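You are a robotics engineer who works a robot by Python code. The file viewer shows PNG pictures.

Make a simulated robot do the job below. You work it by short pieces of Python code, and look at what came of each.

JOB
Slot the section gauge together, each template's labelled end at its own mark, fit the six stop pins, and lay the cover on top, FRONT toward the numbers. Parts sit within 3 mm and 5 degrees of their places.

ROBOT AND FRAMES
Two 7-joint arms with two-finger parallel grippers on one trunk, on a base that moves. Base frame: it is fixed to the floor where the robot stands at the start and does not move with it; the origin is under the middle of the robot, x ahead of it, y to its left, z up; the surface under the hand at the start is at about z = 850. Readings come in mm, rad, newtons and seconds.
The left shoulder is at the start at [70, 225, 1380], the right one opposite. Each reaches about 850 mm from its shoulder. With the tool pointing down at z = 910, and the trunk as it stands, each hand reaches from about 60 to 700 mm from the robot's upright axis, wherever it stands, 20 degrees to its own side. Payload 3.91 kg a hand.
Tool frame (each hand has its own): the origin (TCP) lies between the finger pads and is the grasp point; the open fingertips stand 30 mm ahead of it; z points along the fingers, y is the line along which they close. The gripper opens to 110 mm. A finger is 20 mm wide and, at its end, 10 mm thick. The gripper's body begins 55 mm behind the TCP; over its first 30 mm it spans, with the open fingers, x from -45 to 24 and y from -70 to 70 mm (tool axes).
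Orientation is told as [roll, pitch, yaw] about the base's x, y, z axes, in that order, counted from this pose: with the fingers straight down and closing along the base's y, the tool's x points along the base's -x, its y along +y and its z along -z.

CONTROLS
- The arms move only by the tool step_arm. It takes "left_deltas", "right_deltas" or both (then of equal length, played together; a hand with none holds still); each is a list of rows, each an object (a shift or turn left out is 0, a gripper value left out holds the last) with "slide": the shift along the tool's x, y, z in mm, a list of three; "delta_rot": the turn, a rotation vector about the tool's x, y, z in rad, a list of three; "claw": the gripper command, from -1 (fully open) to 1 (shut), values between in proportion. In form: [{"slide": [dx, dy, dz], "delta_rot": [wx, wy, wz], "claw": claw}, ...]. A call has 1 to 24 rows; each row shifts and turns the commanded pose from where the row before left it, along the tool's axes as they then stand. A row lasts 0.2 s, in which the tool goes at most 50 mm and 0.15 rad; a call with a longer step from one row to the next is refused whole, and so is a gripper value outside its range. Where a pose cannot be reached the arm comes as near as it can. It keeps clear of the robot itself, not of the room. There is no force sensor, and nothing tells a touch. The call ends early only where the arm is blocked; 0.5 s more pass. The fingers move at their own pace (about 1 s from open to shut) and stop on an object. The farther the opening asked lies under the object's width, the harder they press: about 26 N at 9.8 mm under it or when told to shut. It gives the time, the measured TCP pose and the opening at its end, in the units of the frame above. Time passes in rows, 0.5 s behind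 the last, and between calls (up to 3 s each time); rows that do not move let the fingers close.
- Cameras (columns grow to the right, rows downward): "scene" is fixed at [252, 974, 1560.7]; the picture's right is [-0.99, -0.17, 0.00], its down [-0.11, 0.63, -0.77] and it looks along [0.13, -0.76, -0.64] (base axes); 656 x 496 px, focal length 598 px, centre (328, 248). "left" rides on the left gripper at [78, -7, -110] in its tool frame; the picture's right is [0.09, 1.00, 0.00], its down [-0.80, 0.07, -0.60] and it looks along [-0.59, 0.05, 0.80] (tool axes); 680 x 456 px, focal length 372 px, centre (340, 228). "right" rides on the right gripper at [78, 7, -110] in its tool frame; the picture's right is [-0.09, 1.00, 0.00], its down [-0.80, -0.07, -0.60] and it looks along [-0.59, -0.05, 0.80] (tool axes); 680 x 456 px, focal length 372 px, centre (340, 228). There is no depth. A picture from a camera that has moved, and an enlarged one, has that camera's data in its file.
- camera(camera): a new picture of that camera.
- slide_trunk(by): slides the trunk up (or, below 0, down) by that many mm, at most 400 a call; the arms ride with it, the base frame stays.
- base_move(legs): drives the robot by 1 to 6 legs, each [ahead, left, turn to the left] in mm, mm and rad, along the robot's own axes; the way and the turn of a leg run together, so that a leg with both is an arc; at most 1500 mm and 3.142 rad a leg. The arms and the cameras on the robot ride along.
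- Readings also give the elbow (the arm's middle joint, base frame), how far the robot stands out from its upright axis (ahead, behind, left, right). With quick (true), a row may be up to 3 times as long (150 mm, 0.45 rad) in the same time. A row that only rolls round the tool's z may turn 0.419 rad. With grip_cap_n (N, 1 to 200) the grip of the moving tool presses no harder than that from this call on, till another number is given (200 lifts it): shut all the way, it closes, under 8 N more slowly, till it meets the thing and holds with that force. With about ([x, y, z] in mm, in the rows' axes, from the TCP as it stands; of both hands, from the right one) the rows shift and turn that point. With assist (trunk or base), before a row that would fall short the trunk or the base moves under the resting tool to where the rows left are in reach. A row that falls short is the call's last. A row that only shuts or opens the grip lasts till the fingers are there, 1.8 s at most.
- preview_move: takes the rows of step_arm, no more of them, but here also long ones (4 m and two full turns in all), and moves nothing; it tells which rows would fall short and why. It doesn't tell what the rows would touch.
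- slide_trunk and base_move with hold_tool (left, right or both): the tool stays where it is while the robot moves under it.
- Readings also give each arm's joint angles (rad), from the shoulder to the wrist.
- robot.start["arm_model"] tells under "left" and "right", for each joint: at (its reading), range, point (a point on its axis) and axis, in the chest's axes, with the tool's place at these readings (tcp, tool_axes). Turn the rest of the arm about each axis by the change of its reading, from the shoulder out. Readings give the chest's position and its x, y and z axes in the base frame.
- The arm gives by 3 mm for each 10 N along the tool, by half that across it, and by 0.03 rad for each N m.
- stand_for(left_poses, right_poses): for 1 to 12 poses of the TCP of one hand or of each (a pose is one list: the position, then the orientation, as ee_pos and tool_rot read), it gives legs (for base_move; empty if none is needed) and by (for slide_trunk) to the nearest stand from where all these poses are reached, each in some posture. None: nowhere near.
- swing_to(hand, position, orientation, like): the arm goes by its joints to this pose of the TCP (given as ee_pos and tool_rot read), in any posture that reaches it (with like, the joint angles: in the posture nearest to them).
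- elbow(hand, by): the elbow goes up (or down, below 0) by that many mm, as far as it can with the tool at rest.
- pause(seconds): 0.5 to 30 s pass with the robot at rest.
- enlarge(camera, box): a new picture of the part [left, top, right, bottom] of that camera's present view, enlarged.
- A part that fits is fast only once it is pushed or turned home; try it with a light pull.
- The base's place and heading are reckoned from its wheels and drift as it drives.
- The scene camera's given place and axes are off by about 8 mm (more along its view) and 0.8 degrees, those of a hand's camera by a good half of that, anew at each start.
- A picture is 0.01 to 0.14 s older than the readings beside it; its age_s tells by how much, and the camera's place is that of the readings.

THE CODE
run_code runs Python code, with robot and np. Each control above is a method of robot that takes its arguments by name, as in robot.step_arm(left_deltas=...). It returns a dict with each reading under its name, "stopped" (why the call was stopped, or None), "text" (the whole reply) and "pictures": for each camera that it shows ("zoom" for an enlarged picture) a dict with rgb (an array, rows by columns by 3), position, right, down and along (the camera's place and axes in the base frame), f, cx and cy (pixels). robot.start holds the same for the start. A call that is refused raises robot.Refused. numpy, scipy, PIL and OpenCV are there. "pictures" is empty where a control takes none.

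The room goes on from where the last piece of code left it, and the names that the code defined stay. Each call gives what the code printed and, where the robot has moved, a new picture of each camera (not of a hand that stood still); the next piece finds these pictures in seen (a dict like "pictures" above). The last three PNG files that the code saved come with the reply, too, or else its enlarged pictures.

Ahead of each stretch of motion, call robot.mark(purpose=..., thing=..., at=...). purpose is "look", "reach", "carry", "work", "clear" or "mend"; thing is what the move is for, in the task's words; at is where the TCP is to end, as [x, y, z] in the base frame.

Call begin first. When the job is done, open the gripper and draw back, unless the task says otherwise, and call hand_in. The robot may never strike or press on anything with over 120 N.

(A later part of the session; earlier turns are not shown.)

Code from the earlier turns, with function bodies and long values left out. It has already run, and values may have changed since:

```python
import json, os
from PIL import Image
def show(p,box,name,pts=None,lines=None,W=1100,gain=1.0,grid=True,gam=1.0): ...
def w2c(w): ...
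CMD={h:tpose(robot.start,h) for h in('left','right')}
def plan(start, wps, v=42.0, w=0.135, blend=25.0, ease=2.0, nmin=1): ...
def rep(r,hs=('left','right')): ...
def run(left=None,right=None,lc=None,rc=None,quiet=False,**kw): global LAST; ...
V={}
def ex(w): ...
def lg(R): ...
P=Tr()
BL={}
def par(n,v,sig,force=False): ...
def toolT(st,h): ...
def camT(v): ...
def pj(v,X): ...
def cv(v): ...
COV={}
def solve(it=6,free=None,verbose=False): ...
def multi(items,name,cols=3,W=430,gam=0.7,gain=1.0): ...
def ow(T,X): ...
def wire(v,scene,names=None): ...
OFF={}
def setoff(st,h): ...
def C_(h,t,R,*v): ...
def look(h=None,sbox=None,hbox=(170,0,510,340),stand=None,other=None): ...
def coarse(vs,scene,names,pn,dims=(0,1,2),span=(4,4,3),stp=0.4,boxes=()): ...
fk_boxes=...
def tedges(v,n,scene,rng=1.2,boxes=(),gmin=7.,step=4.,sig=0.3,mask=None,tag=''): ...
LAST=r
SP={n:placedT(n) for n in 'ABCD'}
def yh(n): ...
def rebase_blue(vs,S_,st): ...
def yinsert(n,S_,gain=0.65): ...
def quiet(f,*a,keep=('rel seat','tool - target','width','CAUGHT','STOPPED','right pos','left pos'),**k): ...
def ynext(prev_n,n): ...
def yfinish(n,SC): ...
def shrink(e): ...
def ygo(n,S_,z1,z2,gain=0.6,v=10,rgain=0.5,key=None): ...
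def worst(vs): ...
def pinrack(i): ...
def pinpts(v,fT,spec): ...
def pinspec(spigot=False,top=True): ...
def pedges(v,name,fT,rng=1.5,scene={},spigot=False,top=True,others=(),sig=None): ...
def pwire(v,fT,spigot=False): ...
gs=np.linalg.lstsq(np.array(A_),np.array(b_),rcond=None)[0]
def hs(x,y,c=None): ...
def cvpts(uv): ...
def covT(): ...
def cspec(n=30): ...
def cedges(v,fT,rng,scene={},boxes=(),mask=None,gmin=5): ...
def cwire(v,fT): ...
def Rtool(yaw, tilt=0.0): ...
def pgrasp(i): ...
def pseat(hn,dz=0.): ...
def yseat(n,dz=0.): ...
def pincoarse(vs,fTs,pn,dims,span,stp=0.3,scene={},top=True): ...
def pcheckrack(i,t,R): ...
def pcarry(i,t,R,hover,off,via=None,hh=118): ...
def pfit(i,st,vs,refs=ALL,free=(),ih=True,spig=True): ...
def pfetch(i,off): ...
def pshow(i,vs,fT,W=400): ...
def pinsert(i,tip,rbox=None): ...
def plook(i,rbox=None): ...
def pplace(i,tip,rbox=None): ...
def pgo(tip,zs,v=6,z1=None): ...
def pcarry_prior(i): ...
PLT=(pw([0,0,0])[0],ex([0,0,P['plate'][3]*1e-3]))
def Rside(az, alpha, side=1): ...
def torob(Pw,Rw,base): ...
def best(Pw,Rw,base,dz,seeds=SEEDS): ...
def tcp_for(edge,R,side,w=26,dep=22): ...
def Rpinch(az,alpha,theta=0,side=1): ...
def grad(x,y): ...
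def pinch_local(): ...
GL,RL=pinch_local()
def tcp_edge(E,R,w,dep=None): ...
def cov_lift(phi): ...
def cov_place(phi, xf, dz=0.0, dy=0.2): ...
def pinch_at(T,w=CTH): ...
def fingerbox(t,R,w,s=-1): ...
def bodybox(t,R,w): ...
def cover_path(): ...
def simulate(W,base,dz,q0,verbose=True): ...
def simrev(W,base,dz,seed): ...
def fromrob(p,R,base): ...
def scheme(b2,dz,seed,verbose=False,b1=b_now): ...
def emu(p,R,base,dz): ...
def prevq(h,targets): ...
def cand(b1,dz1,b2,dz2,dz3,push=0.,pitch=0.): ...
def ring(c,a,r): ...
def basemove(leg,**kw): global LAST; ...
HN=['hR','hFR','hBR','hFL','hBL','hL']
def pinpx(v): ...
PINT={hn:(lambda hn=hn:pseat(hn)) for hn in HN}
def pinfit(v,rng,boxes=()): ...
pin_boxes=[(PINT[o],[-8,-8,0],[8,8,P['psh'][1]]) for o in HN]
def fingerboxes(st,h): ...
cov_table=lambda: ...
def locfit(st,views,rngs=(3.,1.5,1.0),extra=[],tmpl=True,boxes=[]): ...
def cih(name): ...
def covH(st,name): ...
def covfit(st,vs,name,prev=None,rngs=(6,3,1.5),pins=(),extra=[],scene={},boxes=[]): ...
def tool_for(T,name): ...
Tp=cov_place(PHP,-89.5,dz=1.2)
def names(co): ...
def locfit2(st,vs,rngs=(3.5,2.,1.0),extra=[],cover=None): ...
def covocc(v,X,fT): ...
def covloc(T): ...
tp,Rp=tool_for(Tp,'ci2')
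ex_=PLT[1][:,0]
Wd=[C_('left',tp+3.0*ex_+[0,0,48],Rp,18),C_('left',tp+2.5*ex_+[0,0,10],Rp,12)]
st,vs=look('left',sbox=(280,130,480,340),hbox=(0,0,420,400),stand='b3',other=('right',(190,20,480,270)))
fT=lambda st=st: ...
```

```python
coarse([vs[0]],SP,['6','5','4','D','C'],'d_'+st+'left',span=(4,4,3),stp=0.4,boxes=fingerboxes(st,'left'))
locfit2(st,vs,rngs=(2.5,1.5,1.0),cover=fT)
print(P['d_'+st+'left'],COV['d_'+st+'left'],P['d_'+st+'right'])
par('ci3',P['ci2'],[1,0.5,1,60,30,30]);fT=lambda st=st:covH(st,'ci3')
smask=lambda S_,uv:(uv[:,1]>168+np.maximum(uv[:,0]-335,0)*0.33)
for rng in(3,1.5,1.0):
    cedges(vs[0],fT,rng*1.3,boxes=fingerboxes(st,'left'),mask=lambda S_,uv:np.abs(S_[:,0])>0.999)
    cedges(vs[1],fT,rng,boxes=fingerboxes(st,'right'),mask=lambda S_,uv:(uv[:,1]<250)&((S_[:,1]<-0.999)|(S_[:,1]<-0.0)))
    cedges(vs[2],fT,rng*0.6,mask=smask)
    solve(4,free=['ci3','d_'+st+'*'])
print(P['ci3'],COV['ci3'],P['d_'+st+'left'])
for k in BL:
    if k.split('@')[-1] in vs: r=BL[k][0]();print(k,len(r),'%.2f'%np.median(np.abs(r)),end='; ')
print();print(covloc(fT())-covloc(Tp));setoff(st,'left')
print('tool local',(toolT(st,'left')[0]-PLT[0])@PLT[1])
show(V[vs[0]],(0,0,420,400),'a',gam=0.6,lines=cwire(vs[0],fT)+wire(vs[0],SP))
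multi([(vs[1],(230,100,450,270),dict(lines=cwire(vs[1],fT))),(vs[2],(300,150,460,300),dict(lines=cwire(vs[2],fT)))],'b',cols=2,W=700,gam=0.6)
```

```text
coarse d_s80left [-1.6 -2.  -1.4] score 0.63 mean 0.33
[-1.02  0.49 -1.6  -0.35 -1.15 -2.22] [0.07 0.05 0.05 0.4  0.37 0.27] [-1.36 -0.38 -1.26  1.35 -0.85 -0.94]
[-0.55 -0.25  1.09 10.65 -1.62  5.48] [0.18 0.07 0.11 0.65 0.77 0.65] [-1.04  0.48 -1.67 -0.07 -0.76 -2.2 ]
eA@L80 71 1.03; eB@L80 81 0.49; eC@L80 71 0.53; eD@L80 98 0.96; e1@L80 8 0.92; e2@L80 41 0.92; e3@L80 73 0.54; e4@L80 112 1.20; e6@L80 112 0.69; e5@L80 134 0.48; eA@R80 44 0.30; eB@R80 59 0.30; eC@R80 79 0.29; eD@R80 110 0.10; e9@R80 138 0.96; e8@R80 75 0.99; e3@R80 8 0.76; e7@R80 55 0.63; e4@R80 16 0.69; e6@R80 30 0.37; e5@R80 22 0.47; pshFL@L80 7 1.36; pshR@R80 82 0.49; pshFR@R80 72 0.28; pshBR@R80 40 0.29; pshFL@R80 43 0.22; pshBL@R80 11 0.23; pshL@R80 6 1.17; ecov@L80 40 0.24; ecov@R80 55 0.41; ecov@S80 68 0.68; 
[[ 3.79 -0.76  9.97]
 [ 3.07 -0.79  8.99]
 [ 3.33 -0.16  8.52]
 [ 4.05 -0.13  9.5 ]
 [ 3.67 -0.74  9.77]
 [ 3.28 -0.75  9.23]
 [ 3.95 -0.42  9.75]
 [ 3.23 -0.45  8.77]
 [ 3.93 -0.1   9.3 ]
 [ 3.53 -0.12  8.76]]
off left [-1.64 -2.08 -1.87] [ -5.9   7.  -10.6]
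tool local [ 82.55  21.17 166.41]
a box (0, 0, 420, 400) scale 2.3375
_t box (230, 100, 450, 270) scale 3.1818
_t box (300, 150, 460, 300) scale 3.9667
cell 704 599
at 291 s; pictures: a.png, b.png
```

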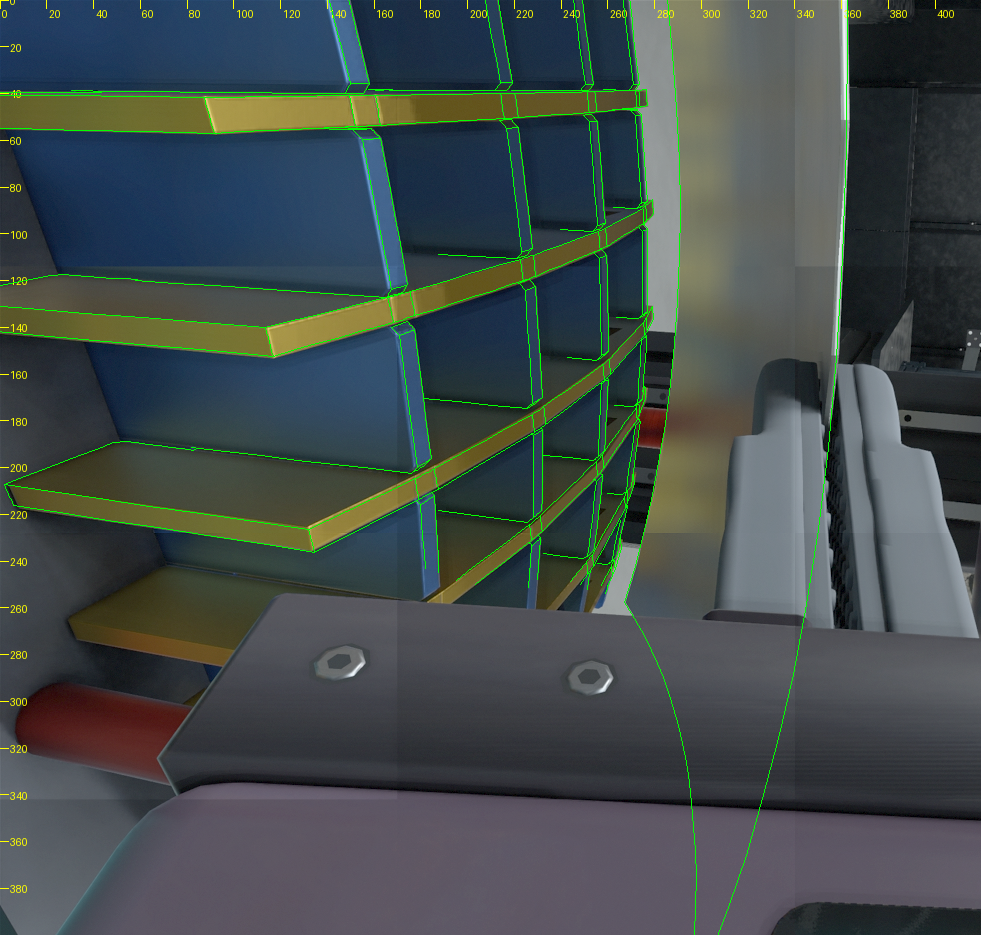

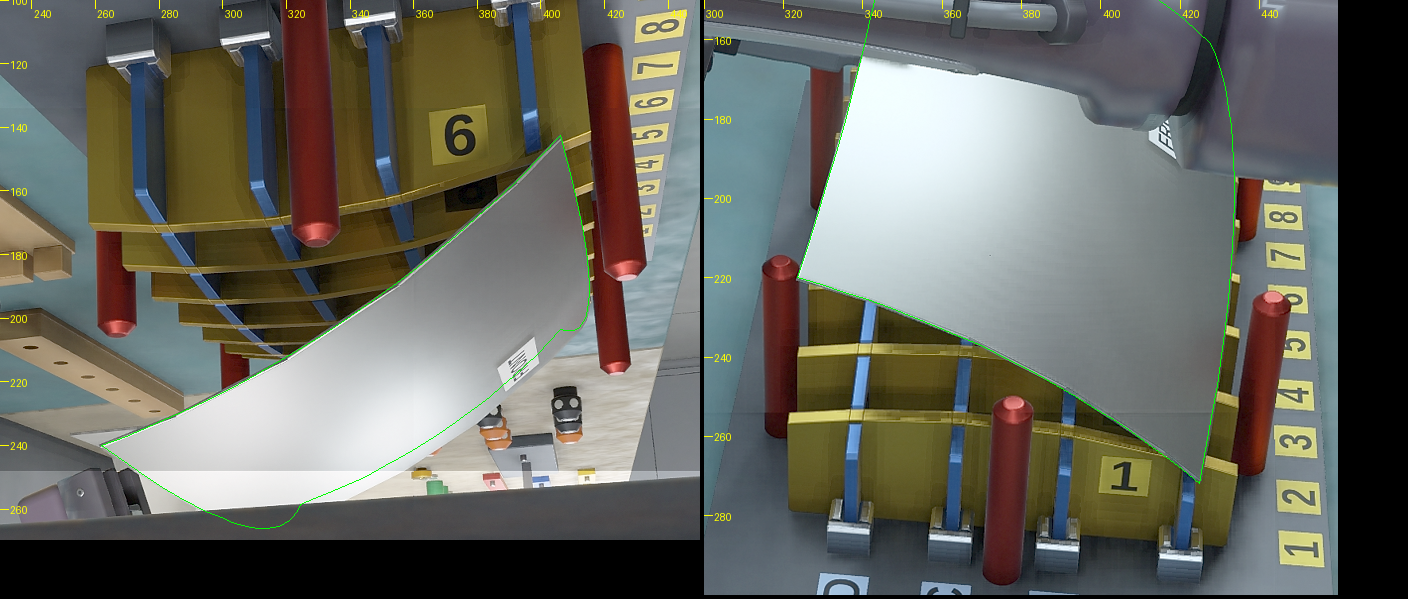

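```python
def L_(X): return (np.atleast_2d(X)-PLT[0])@PLT[1]
def cov_pl(phi,xn,dz=1.2):
    # xn: x of the front edge at the nearer front pin
    T=cov_place(phi,-90,dz=dz);x=covloc(T)[4:6,0].min();return cov_place(phi,-90+xn-x,dz=dz)
def gaps(T):
    g=np.array([(x,y,hs(x,y,gs)) for y in P['ms'] for x in np.linspace(-92,92,369)]);W=(ow(PLT,g)-T[0])@T[1];k=np.abs(W[:,0])<=91.9
    d=np.where(k,hs(W[:,0],W[:,1])-1.2-W[:,2],99).reshape(9,-1);return d.min(1).round(1),g.reshape(9,-1,3)[np.arange(9),d.argmin(1),0].round(0)
print('now',gaps(fT()))
for ph,xn in((26,-90.5),(23,-92),(18,-92.3),(12,-92.3),(6,-92.3),(2,-92.3),(0,-92.)):
    T=cov_pl(ph,xn);print(ph,'E',L_(ow(T,GL))[0],'gaps',*gaps(T));print('     ',covloc(T)[[4,5,6,7,8,9]].round(1).tolist())
T1=cov_pl(26,-90.5);tp,Rp=tool_for(T1,'ci3');a_,b_=cih('ci3');Et=a_+b_@GL;print('edge in tool',Et)
def tool_ride(E,w,R): return E-R@np.array([Et[0],-w/2+1.2,Et[2]])
Efin=ow(cov_pl(0,-92.),GL)[0];tF=tool_ride(Efin-[0,0,3.5],22,Rp)
print(L_(tF));F=L_(fingerbox(tF,Rp,22));print(F.round(1))
# the finger's part inside the template ends
pts=np.array([tF+Rp@[x,-(11+d),z] for x in(-10.5,10.5) for d in(0,11,15) for z in np.arange(-20,30.1,0.5) if d<15 or z<=14]);Fl=L_(pts);k=Fl[:,0]<92.3
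print('inside: y',Fl[k,1].min(),Fl[k,1].max(),'x min',Fl[:,0].min(),'z min',Fl[:,2].min(),' cell y',P['ms'][4]+2.5,P['ms'][3]-2.5)
print('body',L_(bodybox(tF,Rp,22)).round(0))
```

```text
now (array([ 8.6,  8.6,  8.7,  8.9,  9.2,  9.4,  9.6,  9.7, 10. ]), array([-74., -78., -82., -84., -84., -84., -84., -82., -79.]))
26 E [ 69.94  20.2  155.29] gaps [0.6 0.6 0.7 0.8 0.8 0.9 1.1 1.  1. ] [-80. -84. -88. -90. -91. -91. -90. -88. -86.]
      [[-90.5, -84.8, 64.7], [-87.0, 85.2, 57.5], [-9.0, -154.6, 107.3], [-2.7, 155.0, 94.4], [70.6, -84.8, 153.7], [74.0, 85.2, 146.8]]
23 E [ 72.96  20.2  146.55] gaps [0.6 0.8 0.9 1.  1.1 1.3 1.2 1.2 1.3] [-82. -86. -89. -91. -92. -92. -92. -90. -88.]
      [[-92.0, -84.8, 64.5], [-88.9, 85.2, 57.1], [-8.4, -154.6, 102.7], [-2.8, 155.0, 89.5], [73.5, -84.8, 144.9], [76.5, 85.2, 137.8]]
18 E [ 79.18  20.2  131.93] gaps [0.5 0.8 0.9 1.1 1.3 1.5 1.3 1.4 1.2] [-85. -88. -90. -92. -92. -92. -92. -90. -89.]
      [[-92.3, -84.8, 64.6], [-89.8, 85.2, 56.9], [-5.7, -154.6, 95.3], [-1.2, 155.0, 81.7], [79.6, -84.8, 130.2], [82.0, 85.2, 122.9]]
12 E [ 85.28  20.2  113.59] gaps [0.5 0.7 0.9 1.1 1.2 1.3 1.3 1.3 1.2] [-87. -89. -90. -92. -92. -92. -92. -91. -90.]
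      [[-92.3, -84.8, 64.5], [-90.6, 85.2, 56.7], [-2.9, -154.6, 86.1], [0.0, 155.0, 72.1], [85.5, -84.8, 111.8], [87.1, 85.2, 104.4]]
6 E [89.43 20.2  94.44] gaps [0.5 0.5 0.6 0.7 0.8 0.9 1.  1.  1.1] [-90. -90. -92. -92. -92. -92. -92. -92. -91.]
      [[-92.3, -84.8, 64.2], [-91.5, 85.2, 56.2], [-1.2, -154.6, 76.3], [0.3, 155.0, 62.1], [89.5, -84.8, 92.7], [90.3, 85.2, 85.1]]
2 E [91.1  20.2  81.33] gaps [0.4 0.4 0.4 0.4 0.4 0.5 0.6 0.7 0.8] [-91. -92. -92. -92. -92. -92. -92. -92. -92.]
      [[-92.3, -84.8, 63.9], [-92.0, 85.2, 55.8], [-0.5, -154.6, 69.5], [-0.0, 155.0, 55.2], [91.1, -84.8, 79.6], [91.3, 85.2, 71.9]]
0 E [91.9  20.2  74.91] gaps [0.5 0.3 0.2 0.1 0.  0.  0.1 0.2 0.3] [-36. -27. -16.  -6.   5.  16.  26.  36.  46.]
      [[-92.0, -84.8, 63.8], [-92.0, 85.2, 55.8], [-0.1, -154.6, 66.3], [-0.1, 155.0, 52.0], [91.8, -84.8, 73.1], [91.8, 85.2, 65.5]]
edge in tool [-0.55  0.25 10.09]
[[98.95 22.07 83.45]]
[[ 71.9  26.7  64. ]
 [ 74.9  25.8  53.4]
 [ 90.2  28.4  57.5]
 [ 91.2  28.   53.7]
 [123.7  33.5  62.3]
 [119.6  34.7  76.7]
 [ 74.7   6.1  66.5]
 [ 77.7   5.2  56. ]
 [ 92.9   7.7  60. ]
 [ 94.    7.4  56.2]
 [126.4  12.8  64.9]
 [122.4  14.   79.3]]
inside: y 5.151413486424178 30.06114461055944 x min 71.92534829945436 z min 53.4212257650297  cell y 2.6070857513790524 33.683381852494314
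body [[161.  71.  38.]
 [237.  83.  59.]
 [130.  80. 146.]
 [207.  92. 166.]
 [170.   3.  47.]
 [246.  15.  67.]
 [139.  12. 154.]
 [216.  25. 175.]
 [198.   4.  76.]
 [255.  14.  92.]
 [183.   9. 130.]
 [240.  18. 145.]
 [208. -70.  86.]
 [265. -60. 101.]
 [193. -65. 139.]
 [250. -56. 155.]]
at 291 s; pictures: none, as the robot has not moved
```

```python
T1=cov_pl(26,-90.5,dz=0.9);tp,Rp=tool_for(T1,'ci3')
robot.mark(purpose='carry',thing='cover',at=[float(x) for x in tF])
r=run(left=plan(CMD['left'],[C_('left',tp,Rp)],v=5))
def covlook(prev_st,prev_ci,name,sig=[1,0.5,1,60,30,30],init=None,rngs=(3,1.5,1.0),lmask=None):
    st,vs=look('left',sbox=(280,130,480,340),hbox=(0,0,420,400),stand='b3',other=('right',(190,20,480,270)))
    for h in('left','right'): P['d_'+st+h][:]=P['d_'+prev_st+h]
    par(name,P[prev_ci] if init is None else init(st),sig);fT=lambda:covH(st,name)
    coarse([vs[0]],SP,['6','5','4','D'],'d_'+st+'left',span=(4,4,3),stp=0.4,boxes=fingerboxes(st,'left'))
    locfit2(st,vs,rngs=(2.5,1.5,1.0),cover=fT)
    for rng in rngs:
        cedges(vs[0],fT,rng*1.3,boxes=fingerboxes(st,'left'),scene=SP,mask=lmask or (lambda S_,uv:np.abs(S_[:,0])>0.999))
        cedges(vs[1],fT,rng,boxes=fingerboxes(st,'right')+pin_boxes,mask=lambda S_,uv:(uv[:,1]<250)&((S_[:,1]<-0.999)|(S_[:,1]<-0.0)))
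        cedges(vs[2],fT,rng*0.6,mask=smask,boxes=pin_boxes)
        solve(4,free=[name,'d_'+st+'*'])
    print(name,P[name],'d',P['d_'+st+'left'])
    for k in BL:
        if k.split('@')[-1] in vs and 'cov' in k: r=BL[k][0]();print(k,len(r),'%.2f'%np.median(np.abs(r)),end='; ')
    print();print(covloc(fT())[4:].round(1).tolist());print('gaps',*gaps(fT()));setoff(st,'left');print('tool local',L_(toolT(st,'left')[0]))
    show(V[vs[0]],(0,0,420,400),'a',gam=0.6,lines=cwire(vs[0],fT),W=900)
    multi([(vs[1],(230,100,450,270),dict(lines=cwire(vs[1],fT))),(vs[2],(300,150,460,300),dict(lines=cwire(vs[2],fT)))],'b',cols=2,W=700,gam=0.6)
    return st,vs,fT
st,vs,fT=covlook(st,'ci3','ci4');print(covloc(fT())-covloc(T1))
```

```text
left pos [ 385.7  128.7 1029.8] err [-4.65 -1.06  0.22] roterr(mrad) [-6.9  3.8 -2.1] w 1.6 q [1.698, 0.653, -2.056, 1.534, -0.929, 1.417, -1.456]
t 292.6 stopped None base [-1.5, 249.4, -0.497] chest [3.2, 243.9, 1239.4]
coarse d_s81left [3.2 1.2 0.6] score 0.67 mean 0.32
ci4 [-0.44 -0.29  1.07 10.6  -3.7   5.17] d [ 2.3   1.59 -1.11 -0.03 -1.27 -0.5 ]
ecov@L81 39 0.39; ecov@R81 60 0.39; ecov@S81 72 0.75; 
[[-90.5, -84.9, 64.7], [-86.9, 85.1, 57.4], [-9.1, -154.7, 107.6], [-2.8, 154.9, 94.6], [70.3, -84.9, 154.3], [73.7, 85.1, 147.4]]
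gaps [0.4 0.4 0.5 0.7 0.7 0.8 1.  1.  1.2] [-80. -84. -88. -90. -91. -91. -90. -88. -86.]
off left [-2.05 -2.05 -0.89] [-6.9  2.6 -8.9]
tool local [[ 79.3   21.29 158.37]]
a box (0, 0, 420, 400) scale 1.9125
_t box (230, 100, 450, 270) scale 3.1818
_t box (300, 150, 460, 300) scale 3.9667
cell 704 599
[[ 0.09 -0.1   0.29]
 [ 0.19 -0.1   0.22]
 [-0.2  -0.1   0.93]
 [-0.31 -0.09  1.  ]
 [ 0.04 -0.09  0.24]
 [ 0.1  -0.1   0.2 ]
 [-0.16 -0.09  0.62]
 [-0.05 -0.1   0.55]
 [-0.35 -0.09  0.95]
 [-0.29 -0.09  0.91]]
at 293 s; pictures: scene, left, a.png, b.png
```

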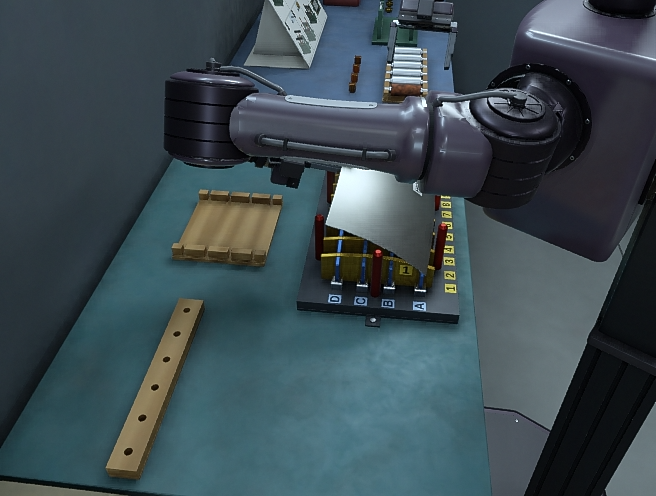

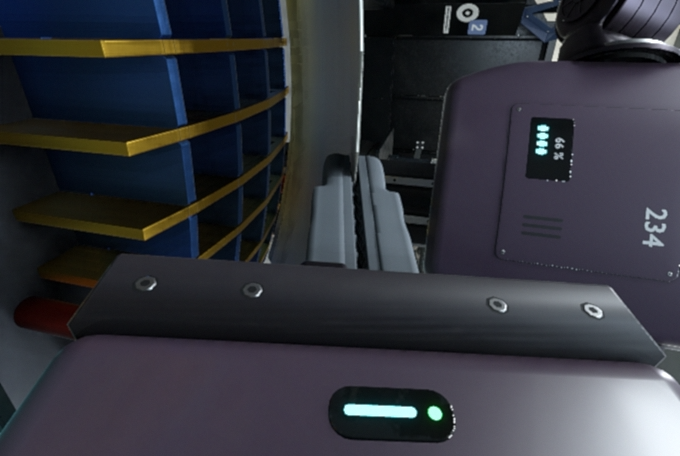

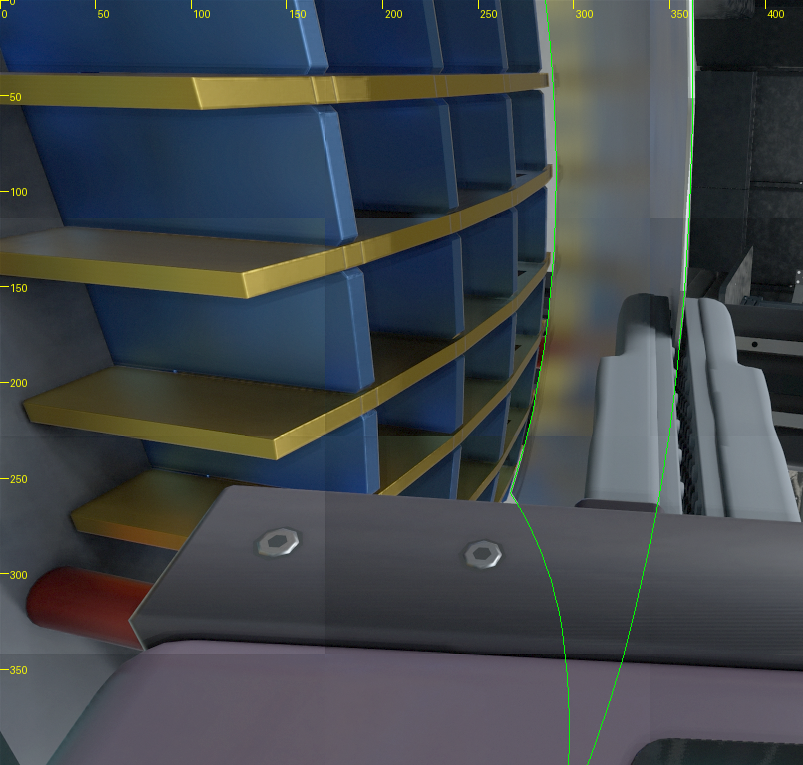

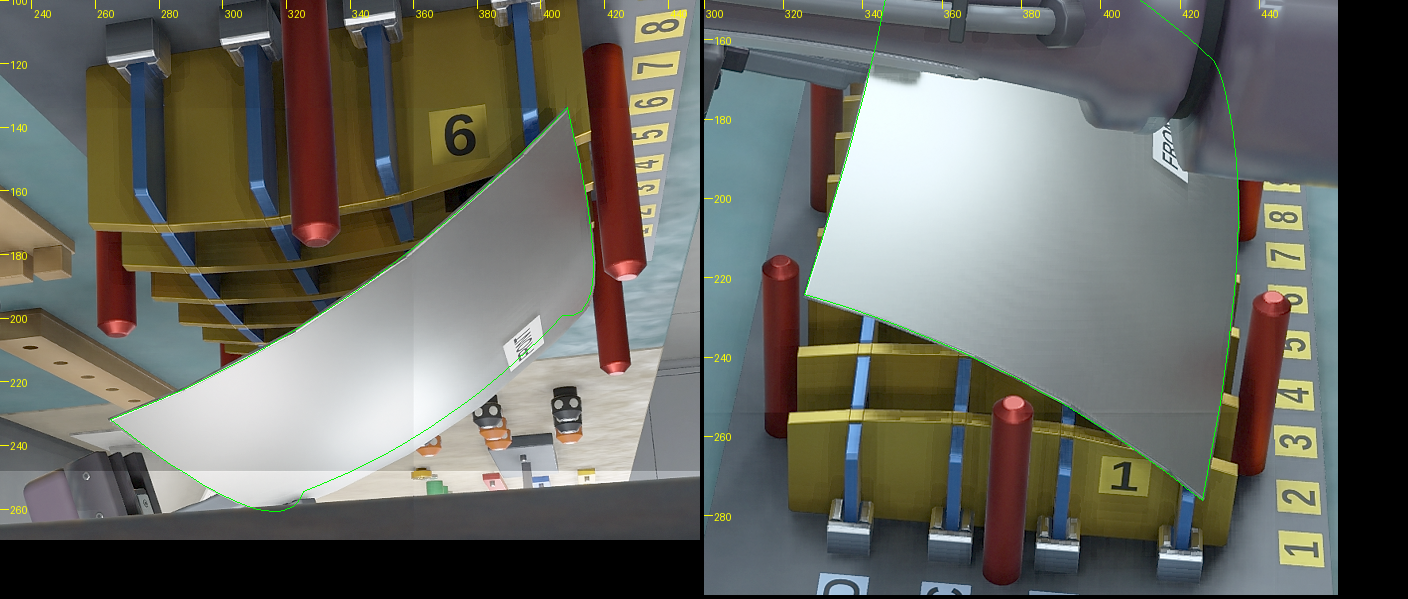

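```python
a_,b_=cih('ci4');Et=a_+b_@GL;Rp=toolT(st,'left')[1];t_now=toolT(st,'left')[0]
def ride(ph,xn=-92.2,w=22): return tool_ride(ow(cov_pl(ph,xn,dz=0.5),GL)[0],w,Rp)
c1=C_('left',t_now-[0,0,1.3],Rp)
for ph in(23,22,20,17,14,11): print(ph,L_(ride(ph))-L_(t_now))
robot.mark(purpose='carry',thing='cover',at=[float(x) for x in tF])
ps=[c1,c1]+plan(c1,[C_('left',ride(ph),Rp) for ph in(19,15,11)],v=8,blend=6)
r=run(left=ps,lc=[None,w2c(22)])
def cinit(st,ph=11):
    T=cov_pl(ph,-92.2,dz=0.5);t,R=toolT(st,'left');Rc=R.T@T[1];E=R.T@(ow(T,GL)[0]-t)
    return np.r_[E-[0,0.5,9],lg(Rc@RL)*1e3]
st,vs,fT=covlook(st,'ci4','ci5',sig=[3,2,3,60,60,60],init=cinit,rngs=(4,2,1.0),lmask=lambda S_,uv:S_[:,0]>0.999)
print(covloc(fT())-covloc(cov_pl(11,-92.2,dz=0.5)))
```

```text
23 [[ 0.41  0.92 -0.53]]
22 [[ 1.82  0.92 -3.37]]
20 [[ 4.48  0.92 -9.16]]
17 [[  8.09   0.92 -18.05]]
14 [[ 11.22   0.92 -27.19]]
11 [[ 13.87   0.92 -36.54]]
left pos [400.2 131.4 992.9] err [-3.95 -0.03 -0.14] roterr(mrad) [-4.9  4.2 -2.1] w 22.4 q [1.669, 0.578, -2.161, 1.424, -0.869, 1.461, -1.515]
t 295.2 stopped None base [-1.5, 249.4, -0.497] chest [3.2, 243.8, 1239.4]
coarse d_s82left [-0.4 -1.6  0.6] score 0.55 mean 0.29
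ci5 [  -0.22  -10.94    1.81 -251.41   14.27  -36.  ] d [ 1.27  0.13 -1.4  -0.39 -0.22  0.14]
ecov@L82 7 0.85; ecov@R82 61 0.34; ecov@S82 74 0.40; 
[[-93.5, -84.9, 62.5], [-91.3, 85.1, 54.7], [-4.1, -155.1, 82.4], [-0.1, 154.5, 68.5], [85.2, -85.7, 106.6], [87.3, 84.3, 99.1]]
gaps [-1.3 -1.  -0.8 -0.5 -0.2 -0.1 -0.  -0.1 -0.3] [-88. -90. -92. -92. -92. -92. -92. -92. -92.]
off left [-2.36 -2.57 -1.54] [-5.3  4.  -8.3]
tool local [[ 92.82  21.7  121.18]]
a box (0, 0, 420, 400) scale 1.9125
_t box (230, 100, 450, 270) scale 3.1818
_t box (300, 150, 460, 300) scale 3.9667
cell 704 599
[[-1.62 -0.13 -1.35]
 [-0.38 -0.13 -1.18]
 [-0.34 -0.88 -1.35]
 [-1.58 -0.87 -1.52]
 [-1.33 -0.12 -1.31]
 [-0.64 -0.13 -1.22]
 [-1.59 -0.5  -1.43]
 [-0.35 -0.5  -1.26]
 [-1.29 -0.87 -1.47]
 [-0.6  -0.88 -1.38]]
at 295 s; pictures: scene, left, a.png, b.png
```

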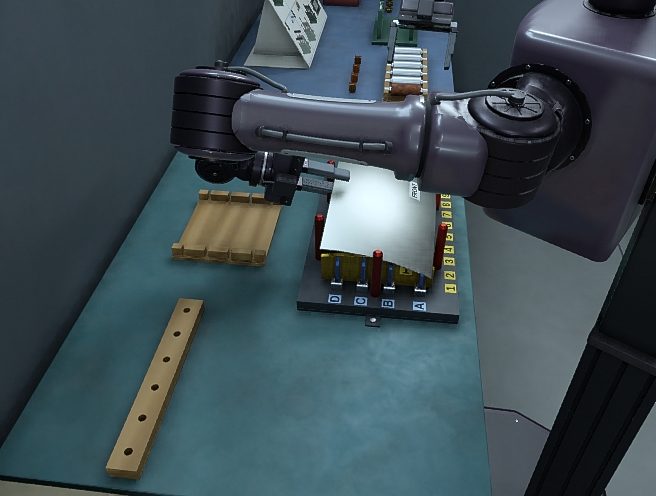

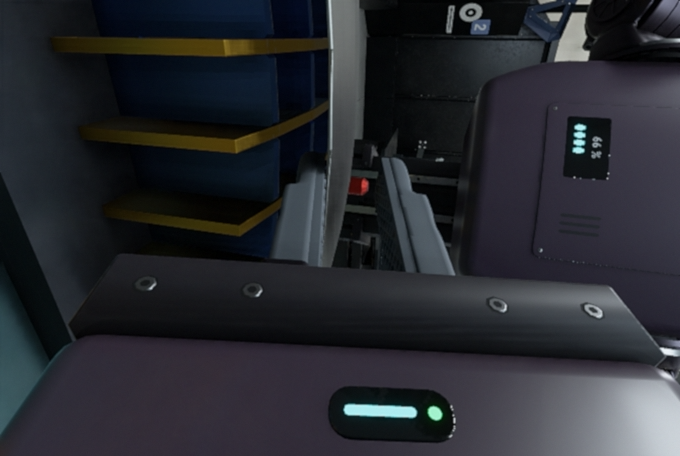

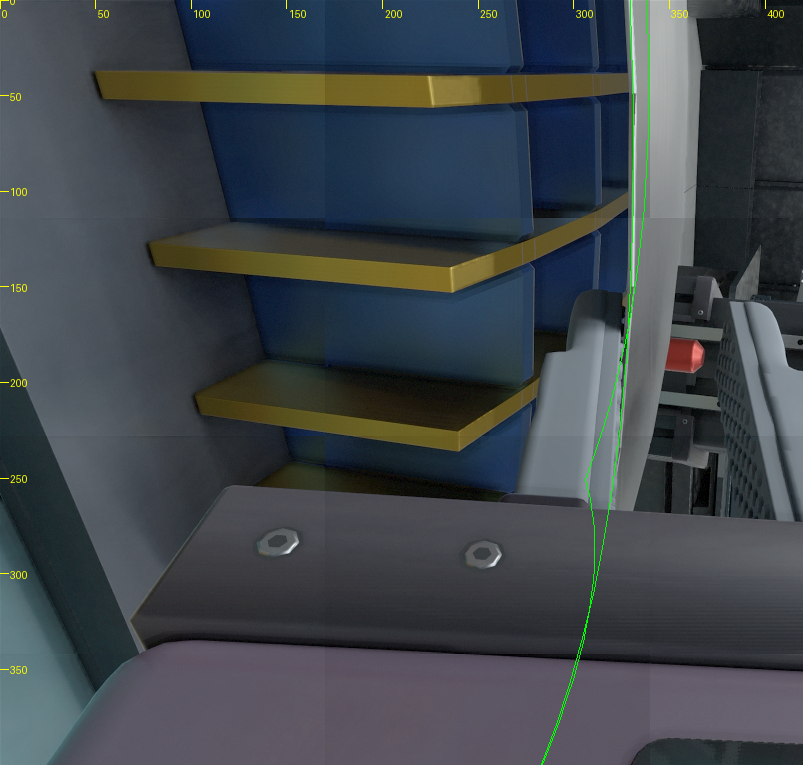

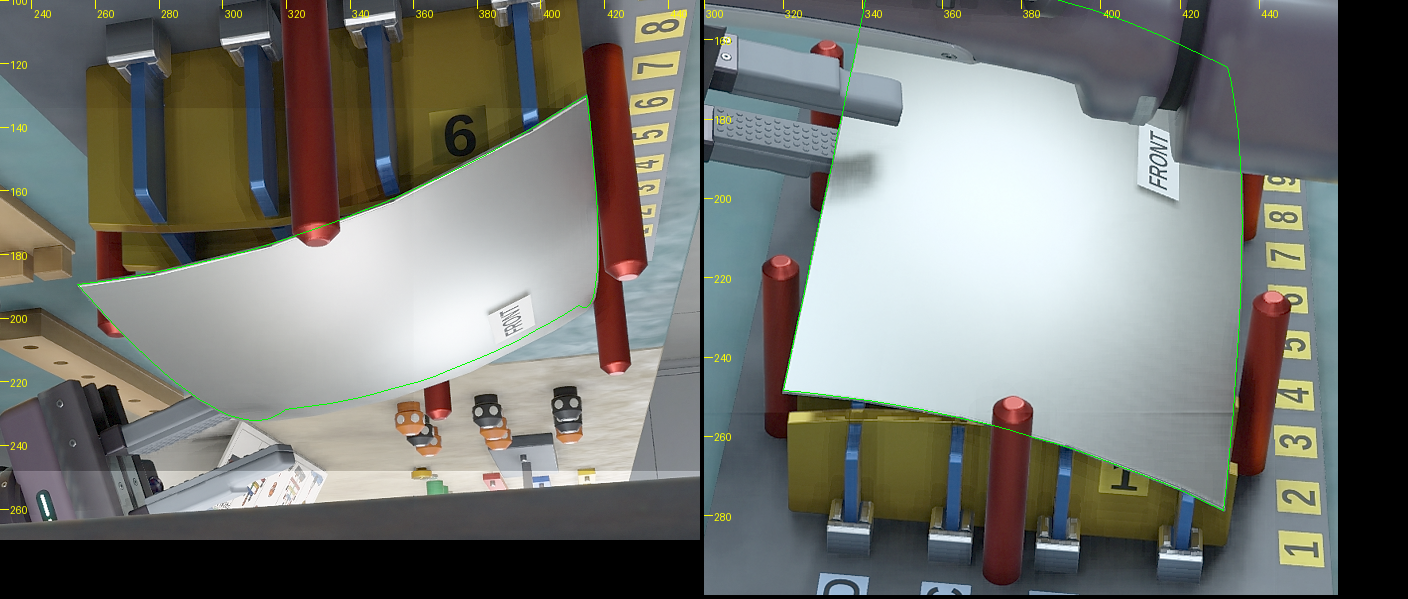

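```python
ey_=PLT[1][:,1]
Wf=[ride(ph,-91.7)+0.3*ey_ for ph in(7,3.5,0)];Wf.append(Wf[-1]-[0,0,4.0]);tF=Wf[-1]
print([L_(w)[0].round(1) for w in Wf])
pts=np.array([tF+Rp@[x,-(11.2+d),z] for x in(-10.5,10.5) for d in(0,11,15) for z in np.arange(-20,30.1,0.5) if d<15 or z<=14]);Fl=L_(pts);k=Fl[:,0]<92.3
print('inside: y',Fl[k,1].min(),Fl[k,1].max(),'x min',Fl[:,0].min())
robot.mark(purpose='carry',thing='cover',at=[float(x) for x in tF])
r=run(left=plan(CMD['left'],[C_('left',w,Rp) for w in Wf],v=7,blend=5,ease=2.5))
st,vs,fT=covlook(st,'ci5','ci6',sig=[3,2,3,60,60,60],init=lambda st:cinit(st,0),rngs=(4,2,1.0),lmask=lambda S_,uv:S_[:,0]>0.999)
print(covloc(fT())-covloc(PLT))
```

```text
[array([ 96.4,  22.5, 109.2]), array([98.1, 22.5, 97.8]), array([99.2, 22.5, 86.3]), array([99.2, 22.5, 82.3])]
inside: y 5.50147012501442 30.452094510126727 x min 72.26221362299319
left pos [407.8 131.1 952.4] err [-2.63 -1.48 -1.8 ] roterr(mrad) [-5.3  5.3 -1.4] w 21.7 q [1.606, 0.51, -2.234, 1.316, -0.799, 1.489, -1.55]
t 298.0 stopped None base [-1.5, 249.4, -0.497] chest [2.9, 243.9, 1239.4]
coarse d_s83left [-0.4  1.2 -1.4] score 0.41 mean 0.23
ci6 [   0.41   -4.14    3.45 -441.18   34.82  -57.26] d [ 1.33  1.09 -2.58  1.86  0.14  0.91]
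ecov@L83 10 1.14; ecov@R83 64 0.34; ecov@S83 73 0.44; 
[[-94.1, -86.1, 62.9], [-94.3, 83.9, 53.2], [-2.2, -155.8, 65.9], [-2.4, 153.7, 48.8], [89.7, -85.8, 72.1], [89.5, 84.1, 62.8]]
gaps [-3.1 -2.9 -2.7 -2.4 -2.1 -1.8 -1.4 -0.9 -0.4] [89. 90. 90. 90. 90. 90. 90. 90. 90.]
off left [-0.99 -3.11 -4.38] [-3.4  5.4 -6.8]
tool local [[100.5  21.9  79.5]]
a box (0, 0, 420, 400) scale 1.9125
_t box (230, 100, 450, 270) scale 3.1818
_t box (300, 150, 460, 300) scale 3.9667
cell 704 599
[[-2.19 -1.17  0.9 ]
 [-2.43 -1.32 -1.97]
 [-2.42 -1.1  -2.09]
 [-2.19 -0.96  0.78]
 [-2.23 -1.05  0.25]
 [-2.36 -1.14 -1.32]
 [-2.18 -0.96  0.84]
 [-2.42 -1.11 -2.03]
 [-2.23 -0.83  0.14]
 [-2.36 -0.91 -1.44]]
at 298 s; pictures: scene, left, a.png, b.png
```

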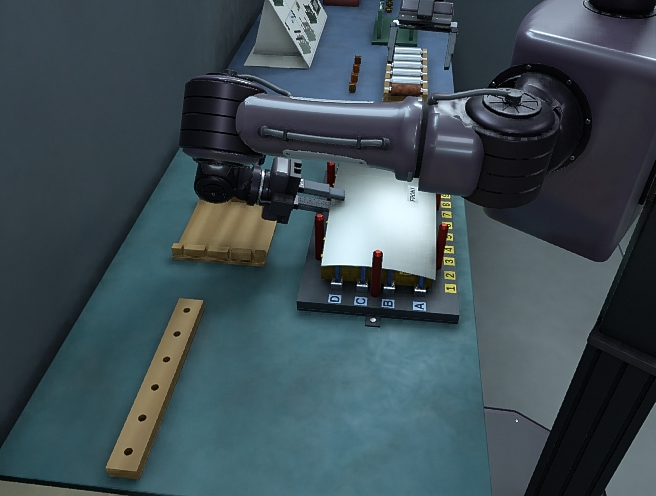

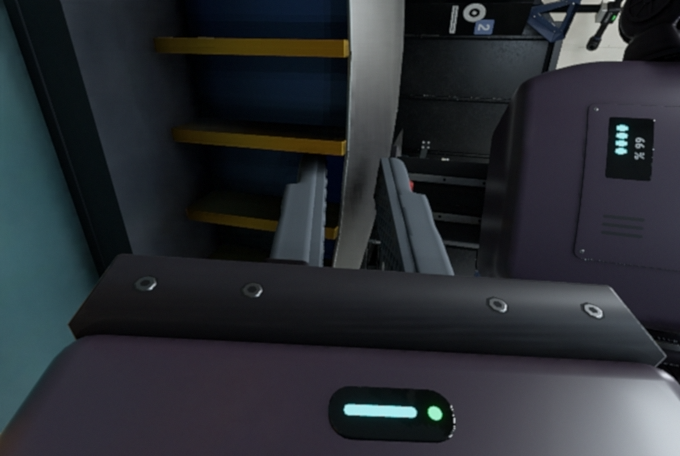

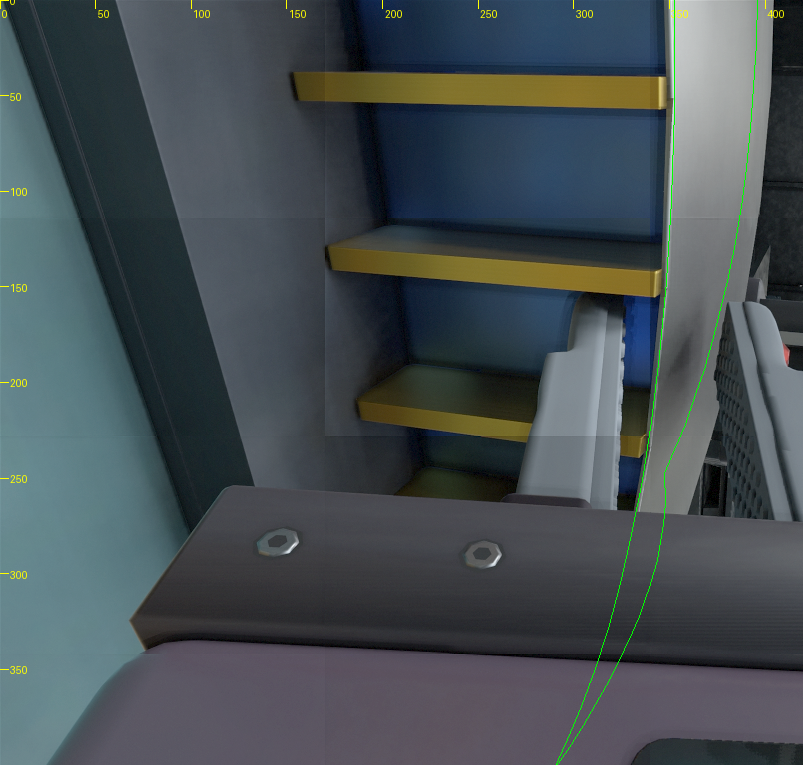

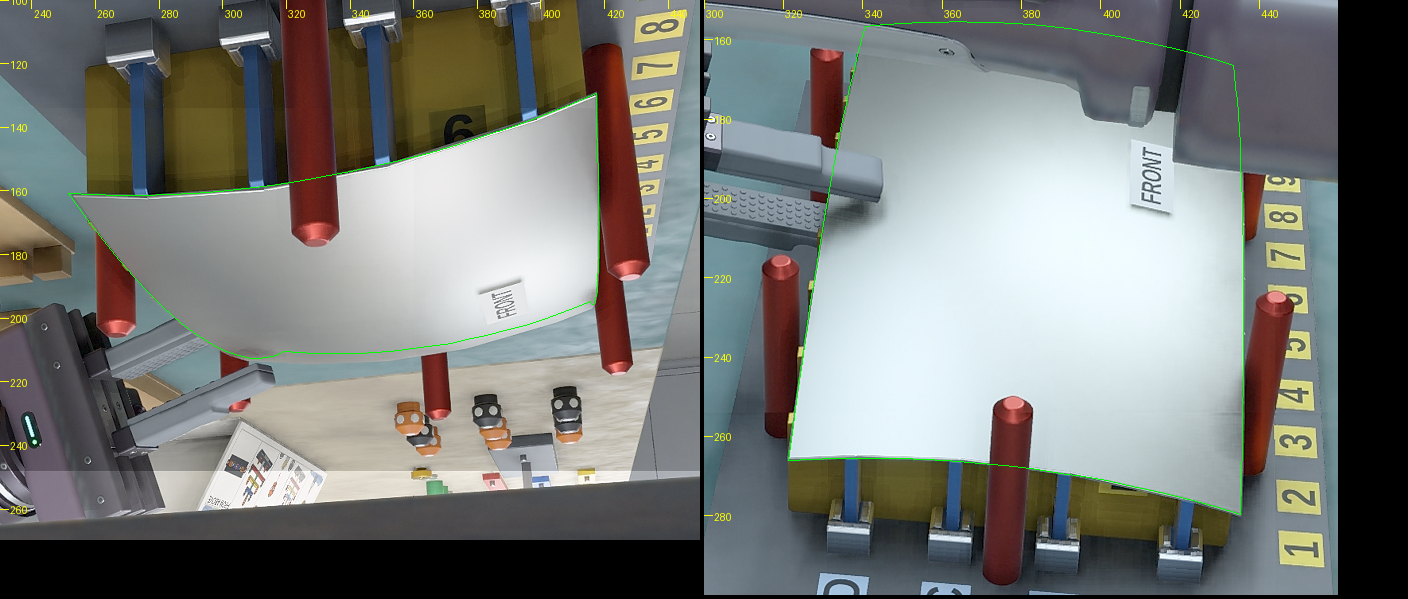

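```python
par('cf',[-2,0,1.0,0,0,0],[5,5,0.3,1.5,1.5,30])
def covF(name='cf'):
    d=P[name];return PLT[0]+PLT[1]@d[:3],PLT[1]@ex(d[3:]*1e-3)
for v in vs: BL.pop('ecov@'+v,None)
for rng in(2,1.2):
    cedges(vs[1],covF,rng,boxes=fingerboxes(st,'right')+pin_boxes+fingerboxes(st,'left'),mask=lambda S_,uv:((S_[:,1]<-0.999)|(S_[:,1]<-0.0)))
    cedges(vs[2],covF,rng*0.6,mask=smask,boxes=pin_boxes+fingerboxes(st,'left'))
    solve(4,free=['cf'])
print(P['cf'],COV['cf'])
for k in BL:
    if k.split('@')[-1] in vs and 'cov' in k: r=BL[k][0]();print(k,len(r),'%.2f'%np.median(np.abs(r)),end='; ')
print()
multi([('S79',(425,215,455,275),dict(pts=pinpx('S79'))),(vs[2],(425,215,455,275),dict(pts=pinpx(vs[2]))),(vs[2],(312,205,342,275),dict(lines=cwire(vs[2],covF))),
       ('R79',(405,110,440,225),dict(pts=pinpx('R79'))),(vs[1],(405,110,440,225),dict(pts=pinpx(vs[1]))),(vs[0],(320,20,380,170),dict(lines=cwire(vs[0],covF)))],'a',cols=6,W=620,gam=0.6)
```

```text
[-2.14  0.74  0.24 -0.49 -3.49  0.6 ] [0.08 0.38 0.11 1.25 1.07 0.66]
ecov@R83 64 0.29; ecov@S83 77 0.56; 
_t box (425, 215, 455, 275) scale 10.3333
_t box (425, 215, 455, 275) scale 10.3333
_t box (312, 205, 342, 275) scale 8.8571
_t box (405, 110, 440, 225) scale 5.3913
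_t box (405, 110, 440, 225) scale 5.3913
_t box (320, 20, 380, 170) scale 4.1333
cell 314 624
at 298 s; pictures: a.png
```

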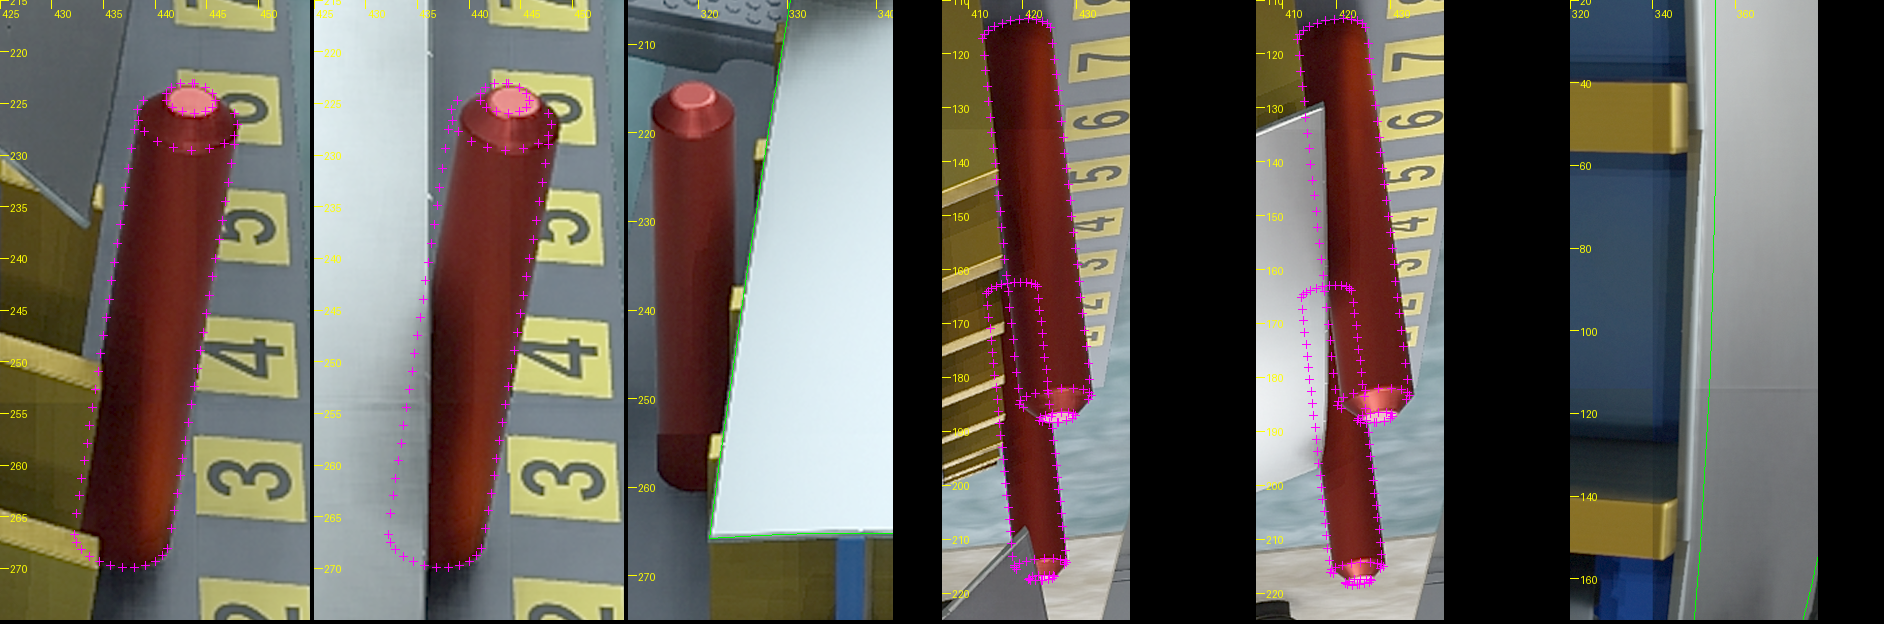

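```python
def onx(v,u,w,x):
    c,R=camT(v);p=cv(v);d=p['along']+p['right']*(u-p['cx'])/p['f']+p['down']*(w-p['cy'])/p['f'];o=L_(c)[0];d=d@PLT[1];return o+d*(x-o[0])/d[0]
fT4=lambda:covH('s81','ci4')
vx=cvpts([(1,0),(1,-0.25)])
multi([('L81',(350,35,375,65),dict(pts=pj('L81',ow(fT4(),vx)))),('L81',(345,135,370,165),dict(pts=pj('L81',ow(fT4(),vx)))),
       ('L83',(338,35,363,65),dict(pts=pj('L83',ow(covF(),vx)))),('L83',(335,135,360,165),dict(pts=pj('L83',ow(covF(),vx)))),
       ('L83',(130,0,420,300),dict(lines=wire('L83',SP)))],'a',cols=5,W=420,gam=0.7)
print(pj('L81',ow(fT4(),vx)),pj('L83',ow(covF(),vx)))
for k in BL:
    if k.endswith('L83'): r=BL[k][0]();print(k,len(r),'%.2f'%np.median(np.abs(r)),end='; ')
print(COV['d_s83left'])
```

```text
_t box (350, 35, 375, 65) scale 14.0
_t box (345, 135, 370, 165) scale 14.0
_t box (338, 35, 363, 65) scale 14.0
_t box (335, 135, 360, 165) scale 14.0
_t box (130, 0, 420, 300) scale 1.4
cell 410 424
[[358.1  152.66]
 [362.54  36.87]] [[351.77 152.05]
 [355.52  37.2 ]]
eB@L83 32 0.79; eC@L83 13 0.67; eD@L83 26 0.98; e3@L83 7 0.85; e4@L83 27 0.77; e6@L83 21 0.24; e5@L83 56 0.85; [0.12 0.04 0.07 0.61 0.7  0.85]
at 298 s; pictures: none, as the robot has not moved
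```

View /a.png

```text
The path /a.png does not exist. Please provide a valid path.
```

```python
I_=Image.open('a.png').copy();I_.save('b.png');print(os.getcwd(),I_.size)
```

```text
/workdir/runs/start0 (2050, 424)
at 298 s; pictures: none, as the robot has not moved
```

```python
I_.resize((1640,339)).save('c.png')
```

```text
at 298 s; pictures: c.png
```

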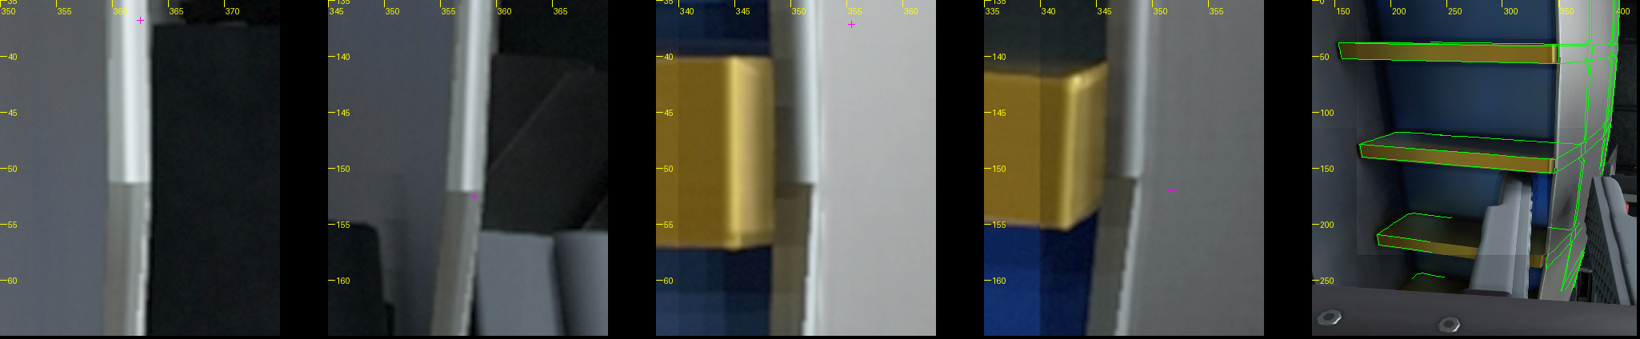

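```python
p0,Rq=CMD['left'];p1=p0+[0,0,0.8];p2=p1+2.1*ex_-0.2*ey_
robot.mark(purpose='work',thing='cover',at=[float(x) for x in p2+OFF['left'][0]])
r=run(left=[(p1,Rq),(p1,Rq),((p1+p2)/2,Rq),(p2,Rq)],lc=[None,1.0],grip_cap_n=7)
def covcheck(name,prev_st,sig=[5,5,1.5,10,10,30],left=True,smask_=None):
    st,vs=look('left',sbox=(280,130,480,340),hbox=(130,0,470,300),stand='b3',other=('right',(190,20,480,270)))
    for h in('left','right'): P['d_'+st+h][:]=P['d_'+prev_st+h]
    par(name,[0,0,0.5,0,0,0],sig);fT=lambda:covF(name)
    locfit2(st,vs[1:],rngs=(2.5,1.5,1.0),cover=fT)
    for rng in(3,2,1.2):
        cedges(vs[1],fT,rng,boxes=fingerboxes(st,'right')+pin_boxes+fingerboxes(st,'left'),mask=lambda S_,uv:((S_[:,1]<-0.999)|(S_[:,1]<-0.0)))
        cedges(vs[2],fT,rng*0.6,mask=smask_ or smask,boxes=pin_boxes+fingerboxes(st,'left'))
        solve(4,free=[name])
    print(name,P[name],COV[name])
    for k in BL:
        if k.split('@')[-1] in vs and 'cov' in k: r=BL[k][0]();print(k,len(r),'%.2f'%np.median(np.abs(r)),end='; ')
    print()
    multi([(vs[1],(230,100,450,270),dict(lines=cwire(vs[1],fT))),(vs[2],(300,150,460,300),dict(lines=cwire(vs[2],fT))),(vs[0],(260,0,440,280))],'b',cols=3,W=620,gam=0.6)
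    return st,vs
st,vs=covcheck('cf2',st)
```

```text
left pos [408.  130.4 953.9] err [-4.54 -2.09 -1.1 ] roterr(mrad) [ 1.8 10.7 -6.9] w 10.9 q [1.609, 0.499, -2.241, 1.307, -0.798, 1.503, -1.548]
t 299.9 stopped None base [-1.5, 249.4, -0.497] chest [2.9, 245.2, 1239.9]
cf2 [ -1.83  -0.82   0.2   -2.59 -12.29  -6.03] [0.09 0.71 0.17 2.44 1.49 0.67]
ecov@R84 61 0.24; ecov@S84 74 0.32; 
_t box (230, 100, 450, 270) scale 2.8182
_t box (300, 150, 460, 300) scale 3.5133
_t box (260, 0, 440, 280) scale 2.2143
cell 624 624
at 300 s; pictures: scene, left, b.png
```

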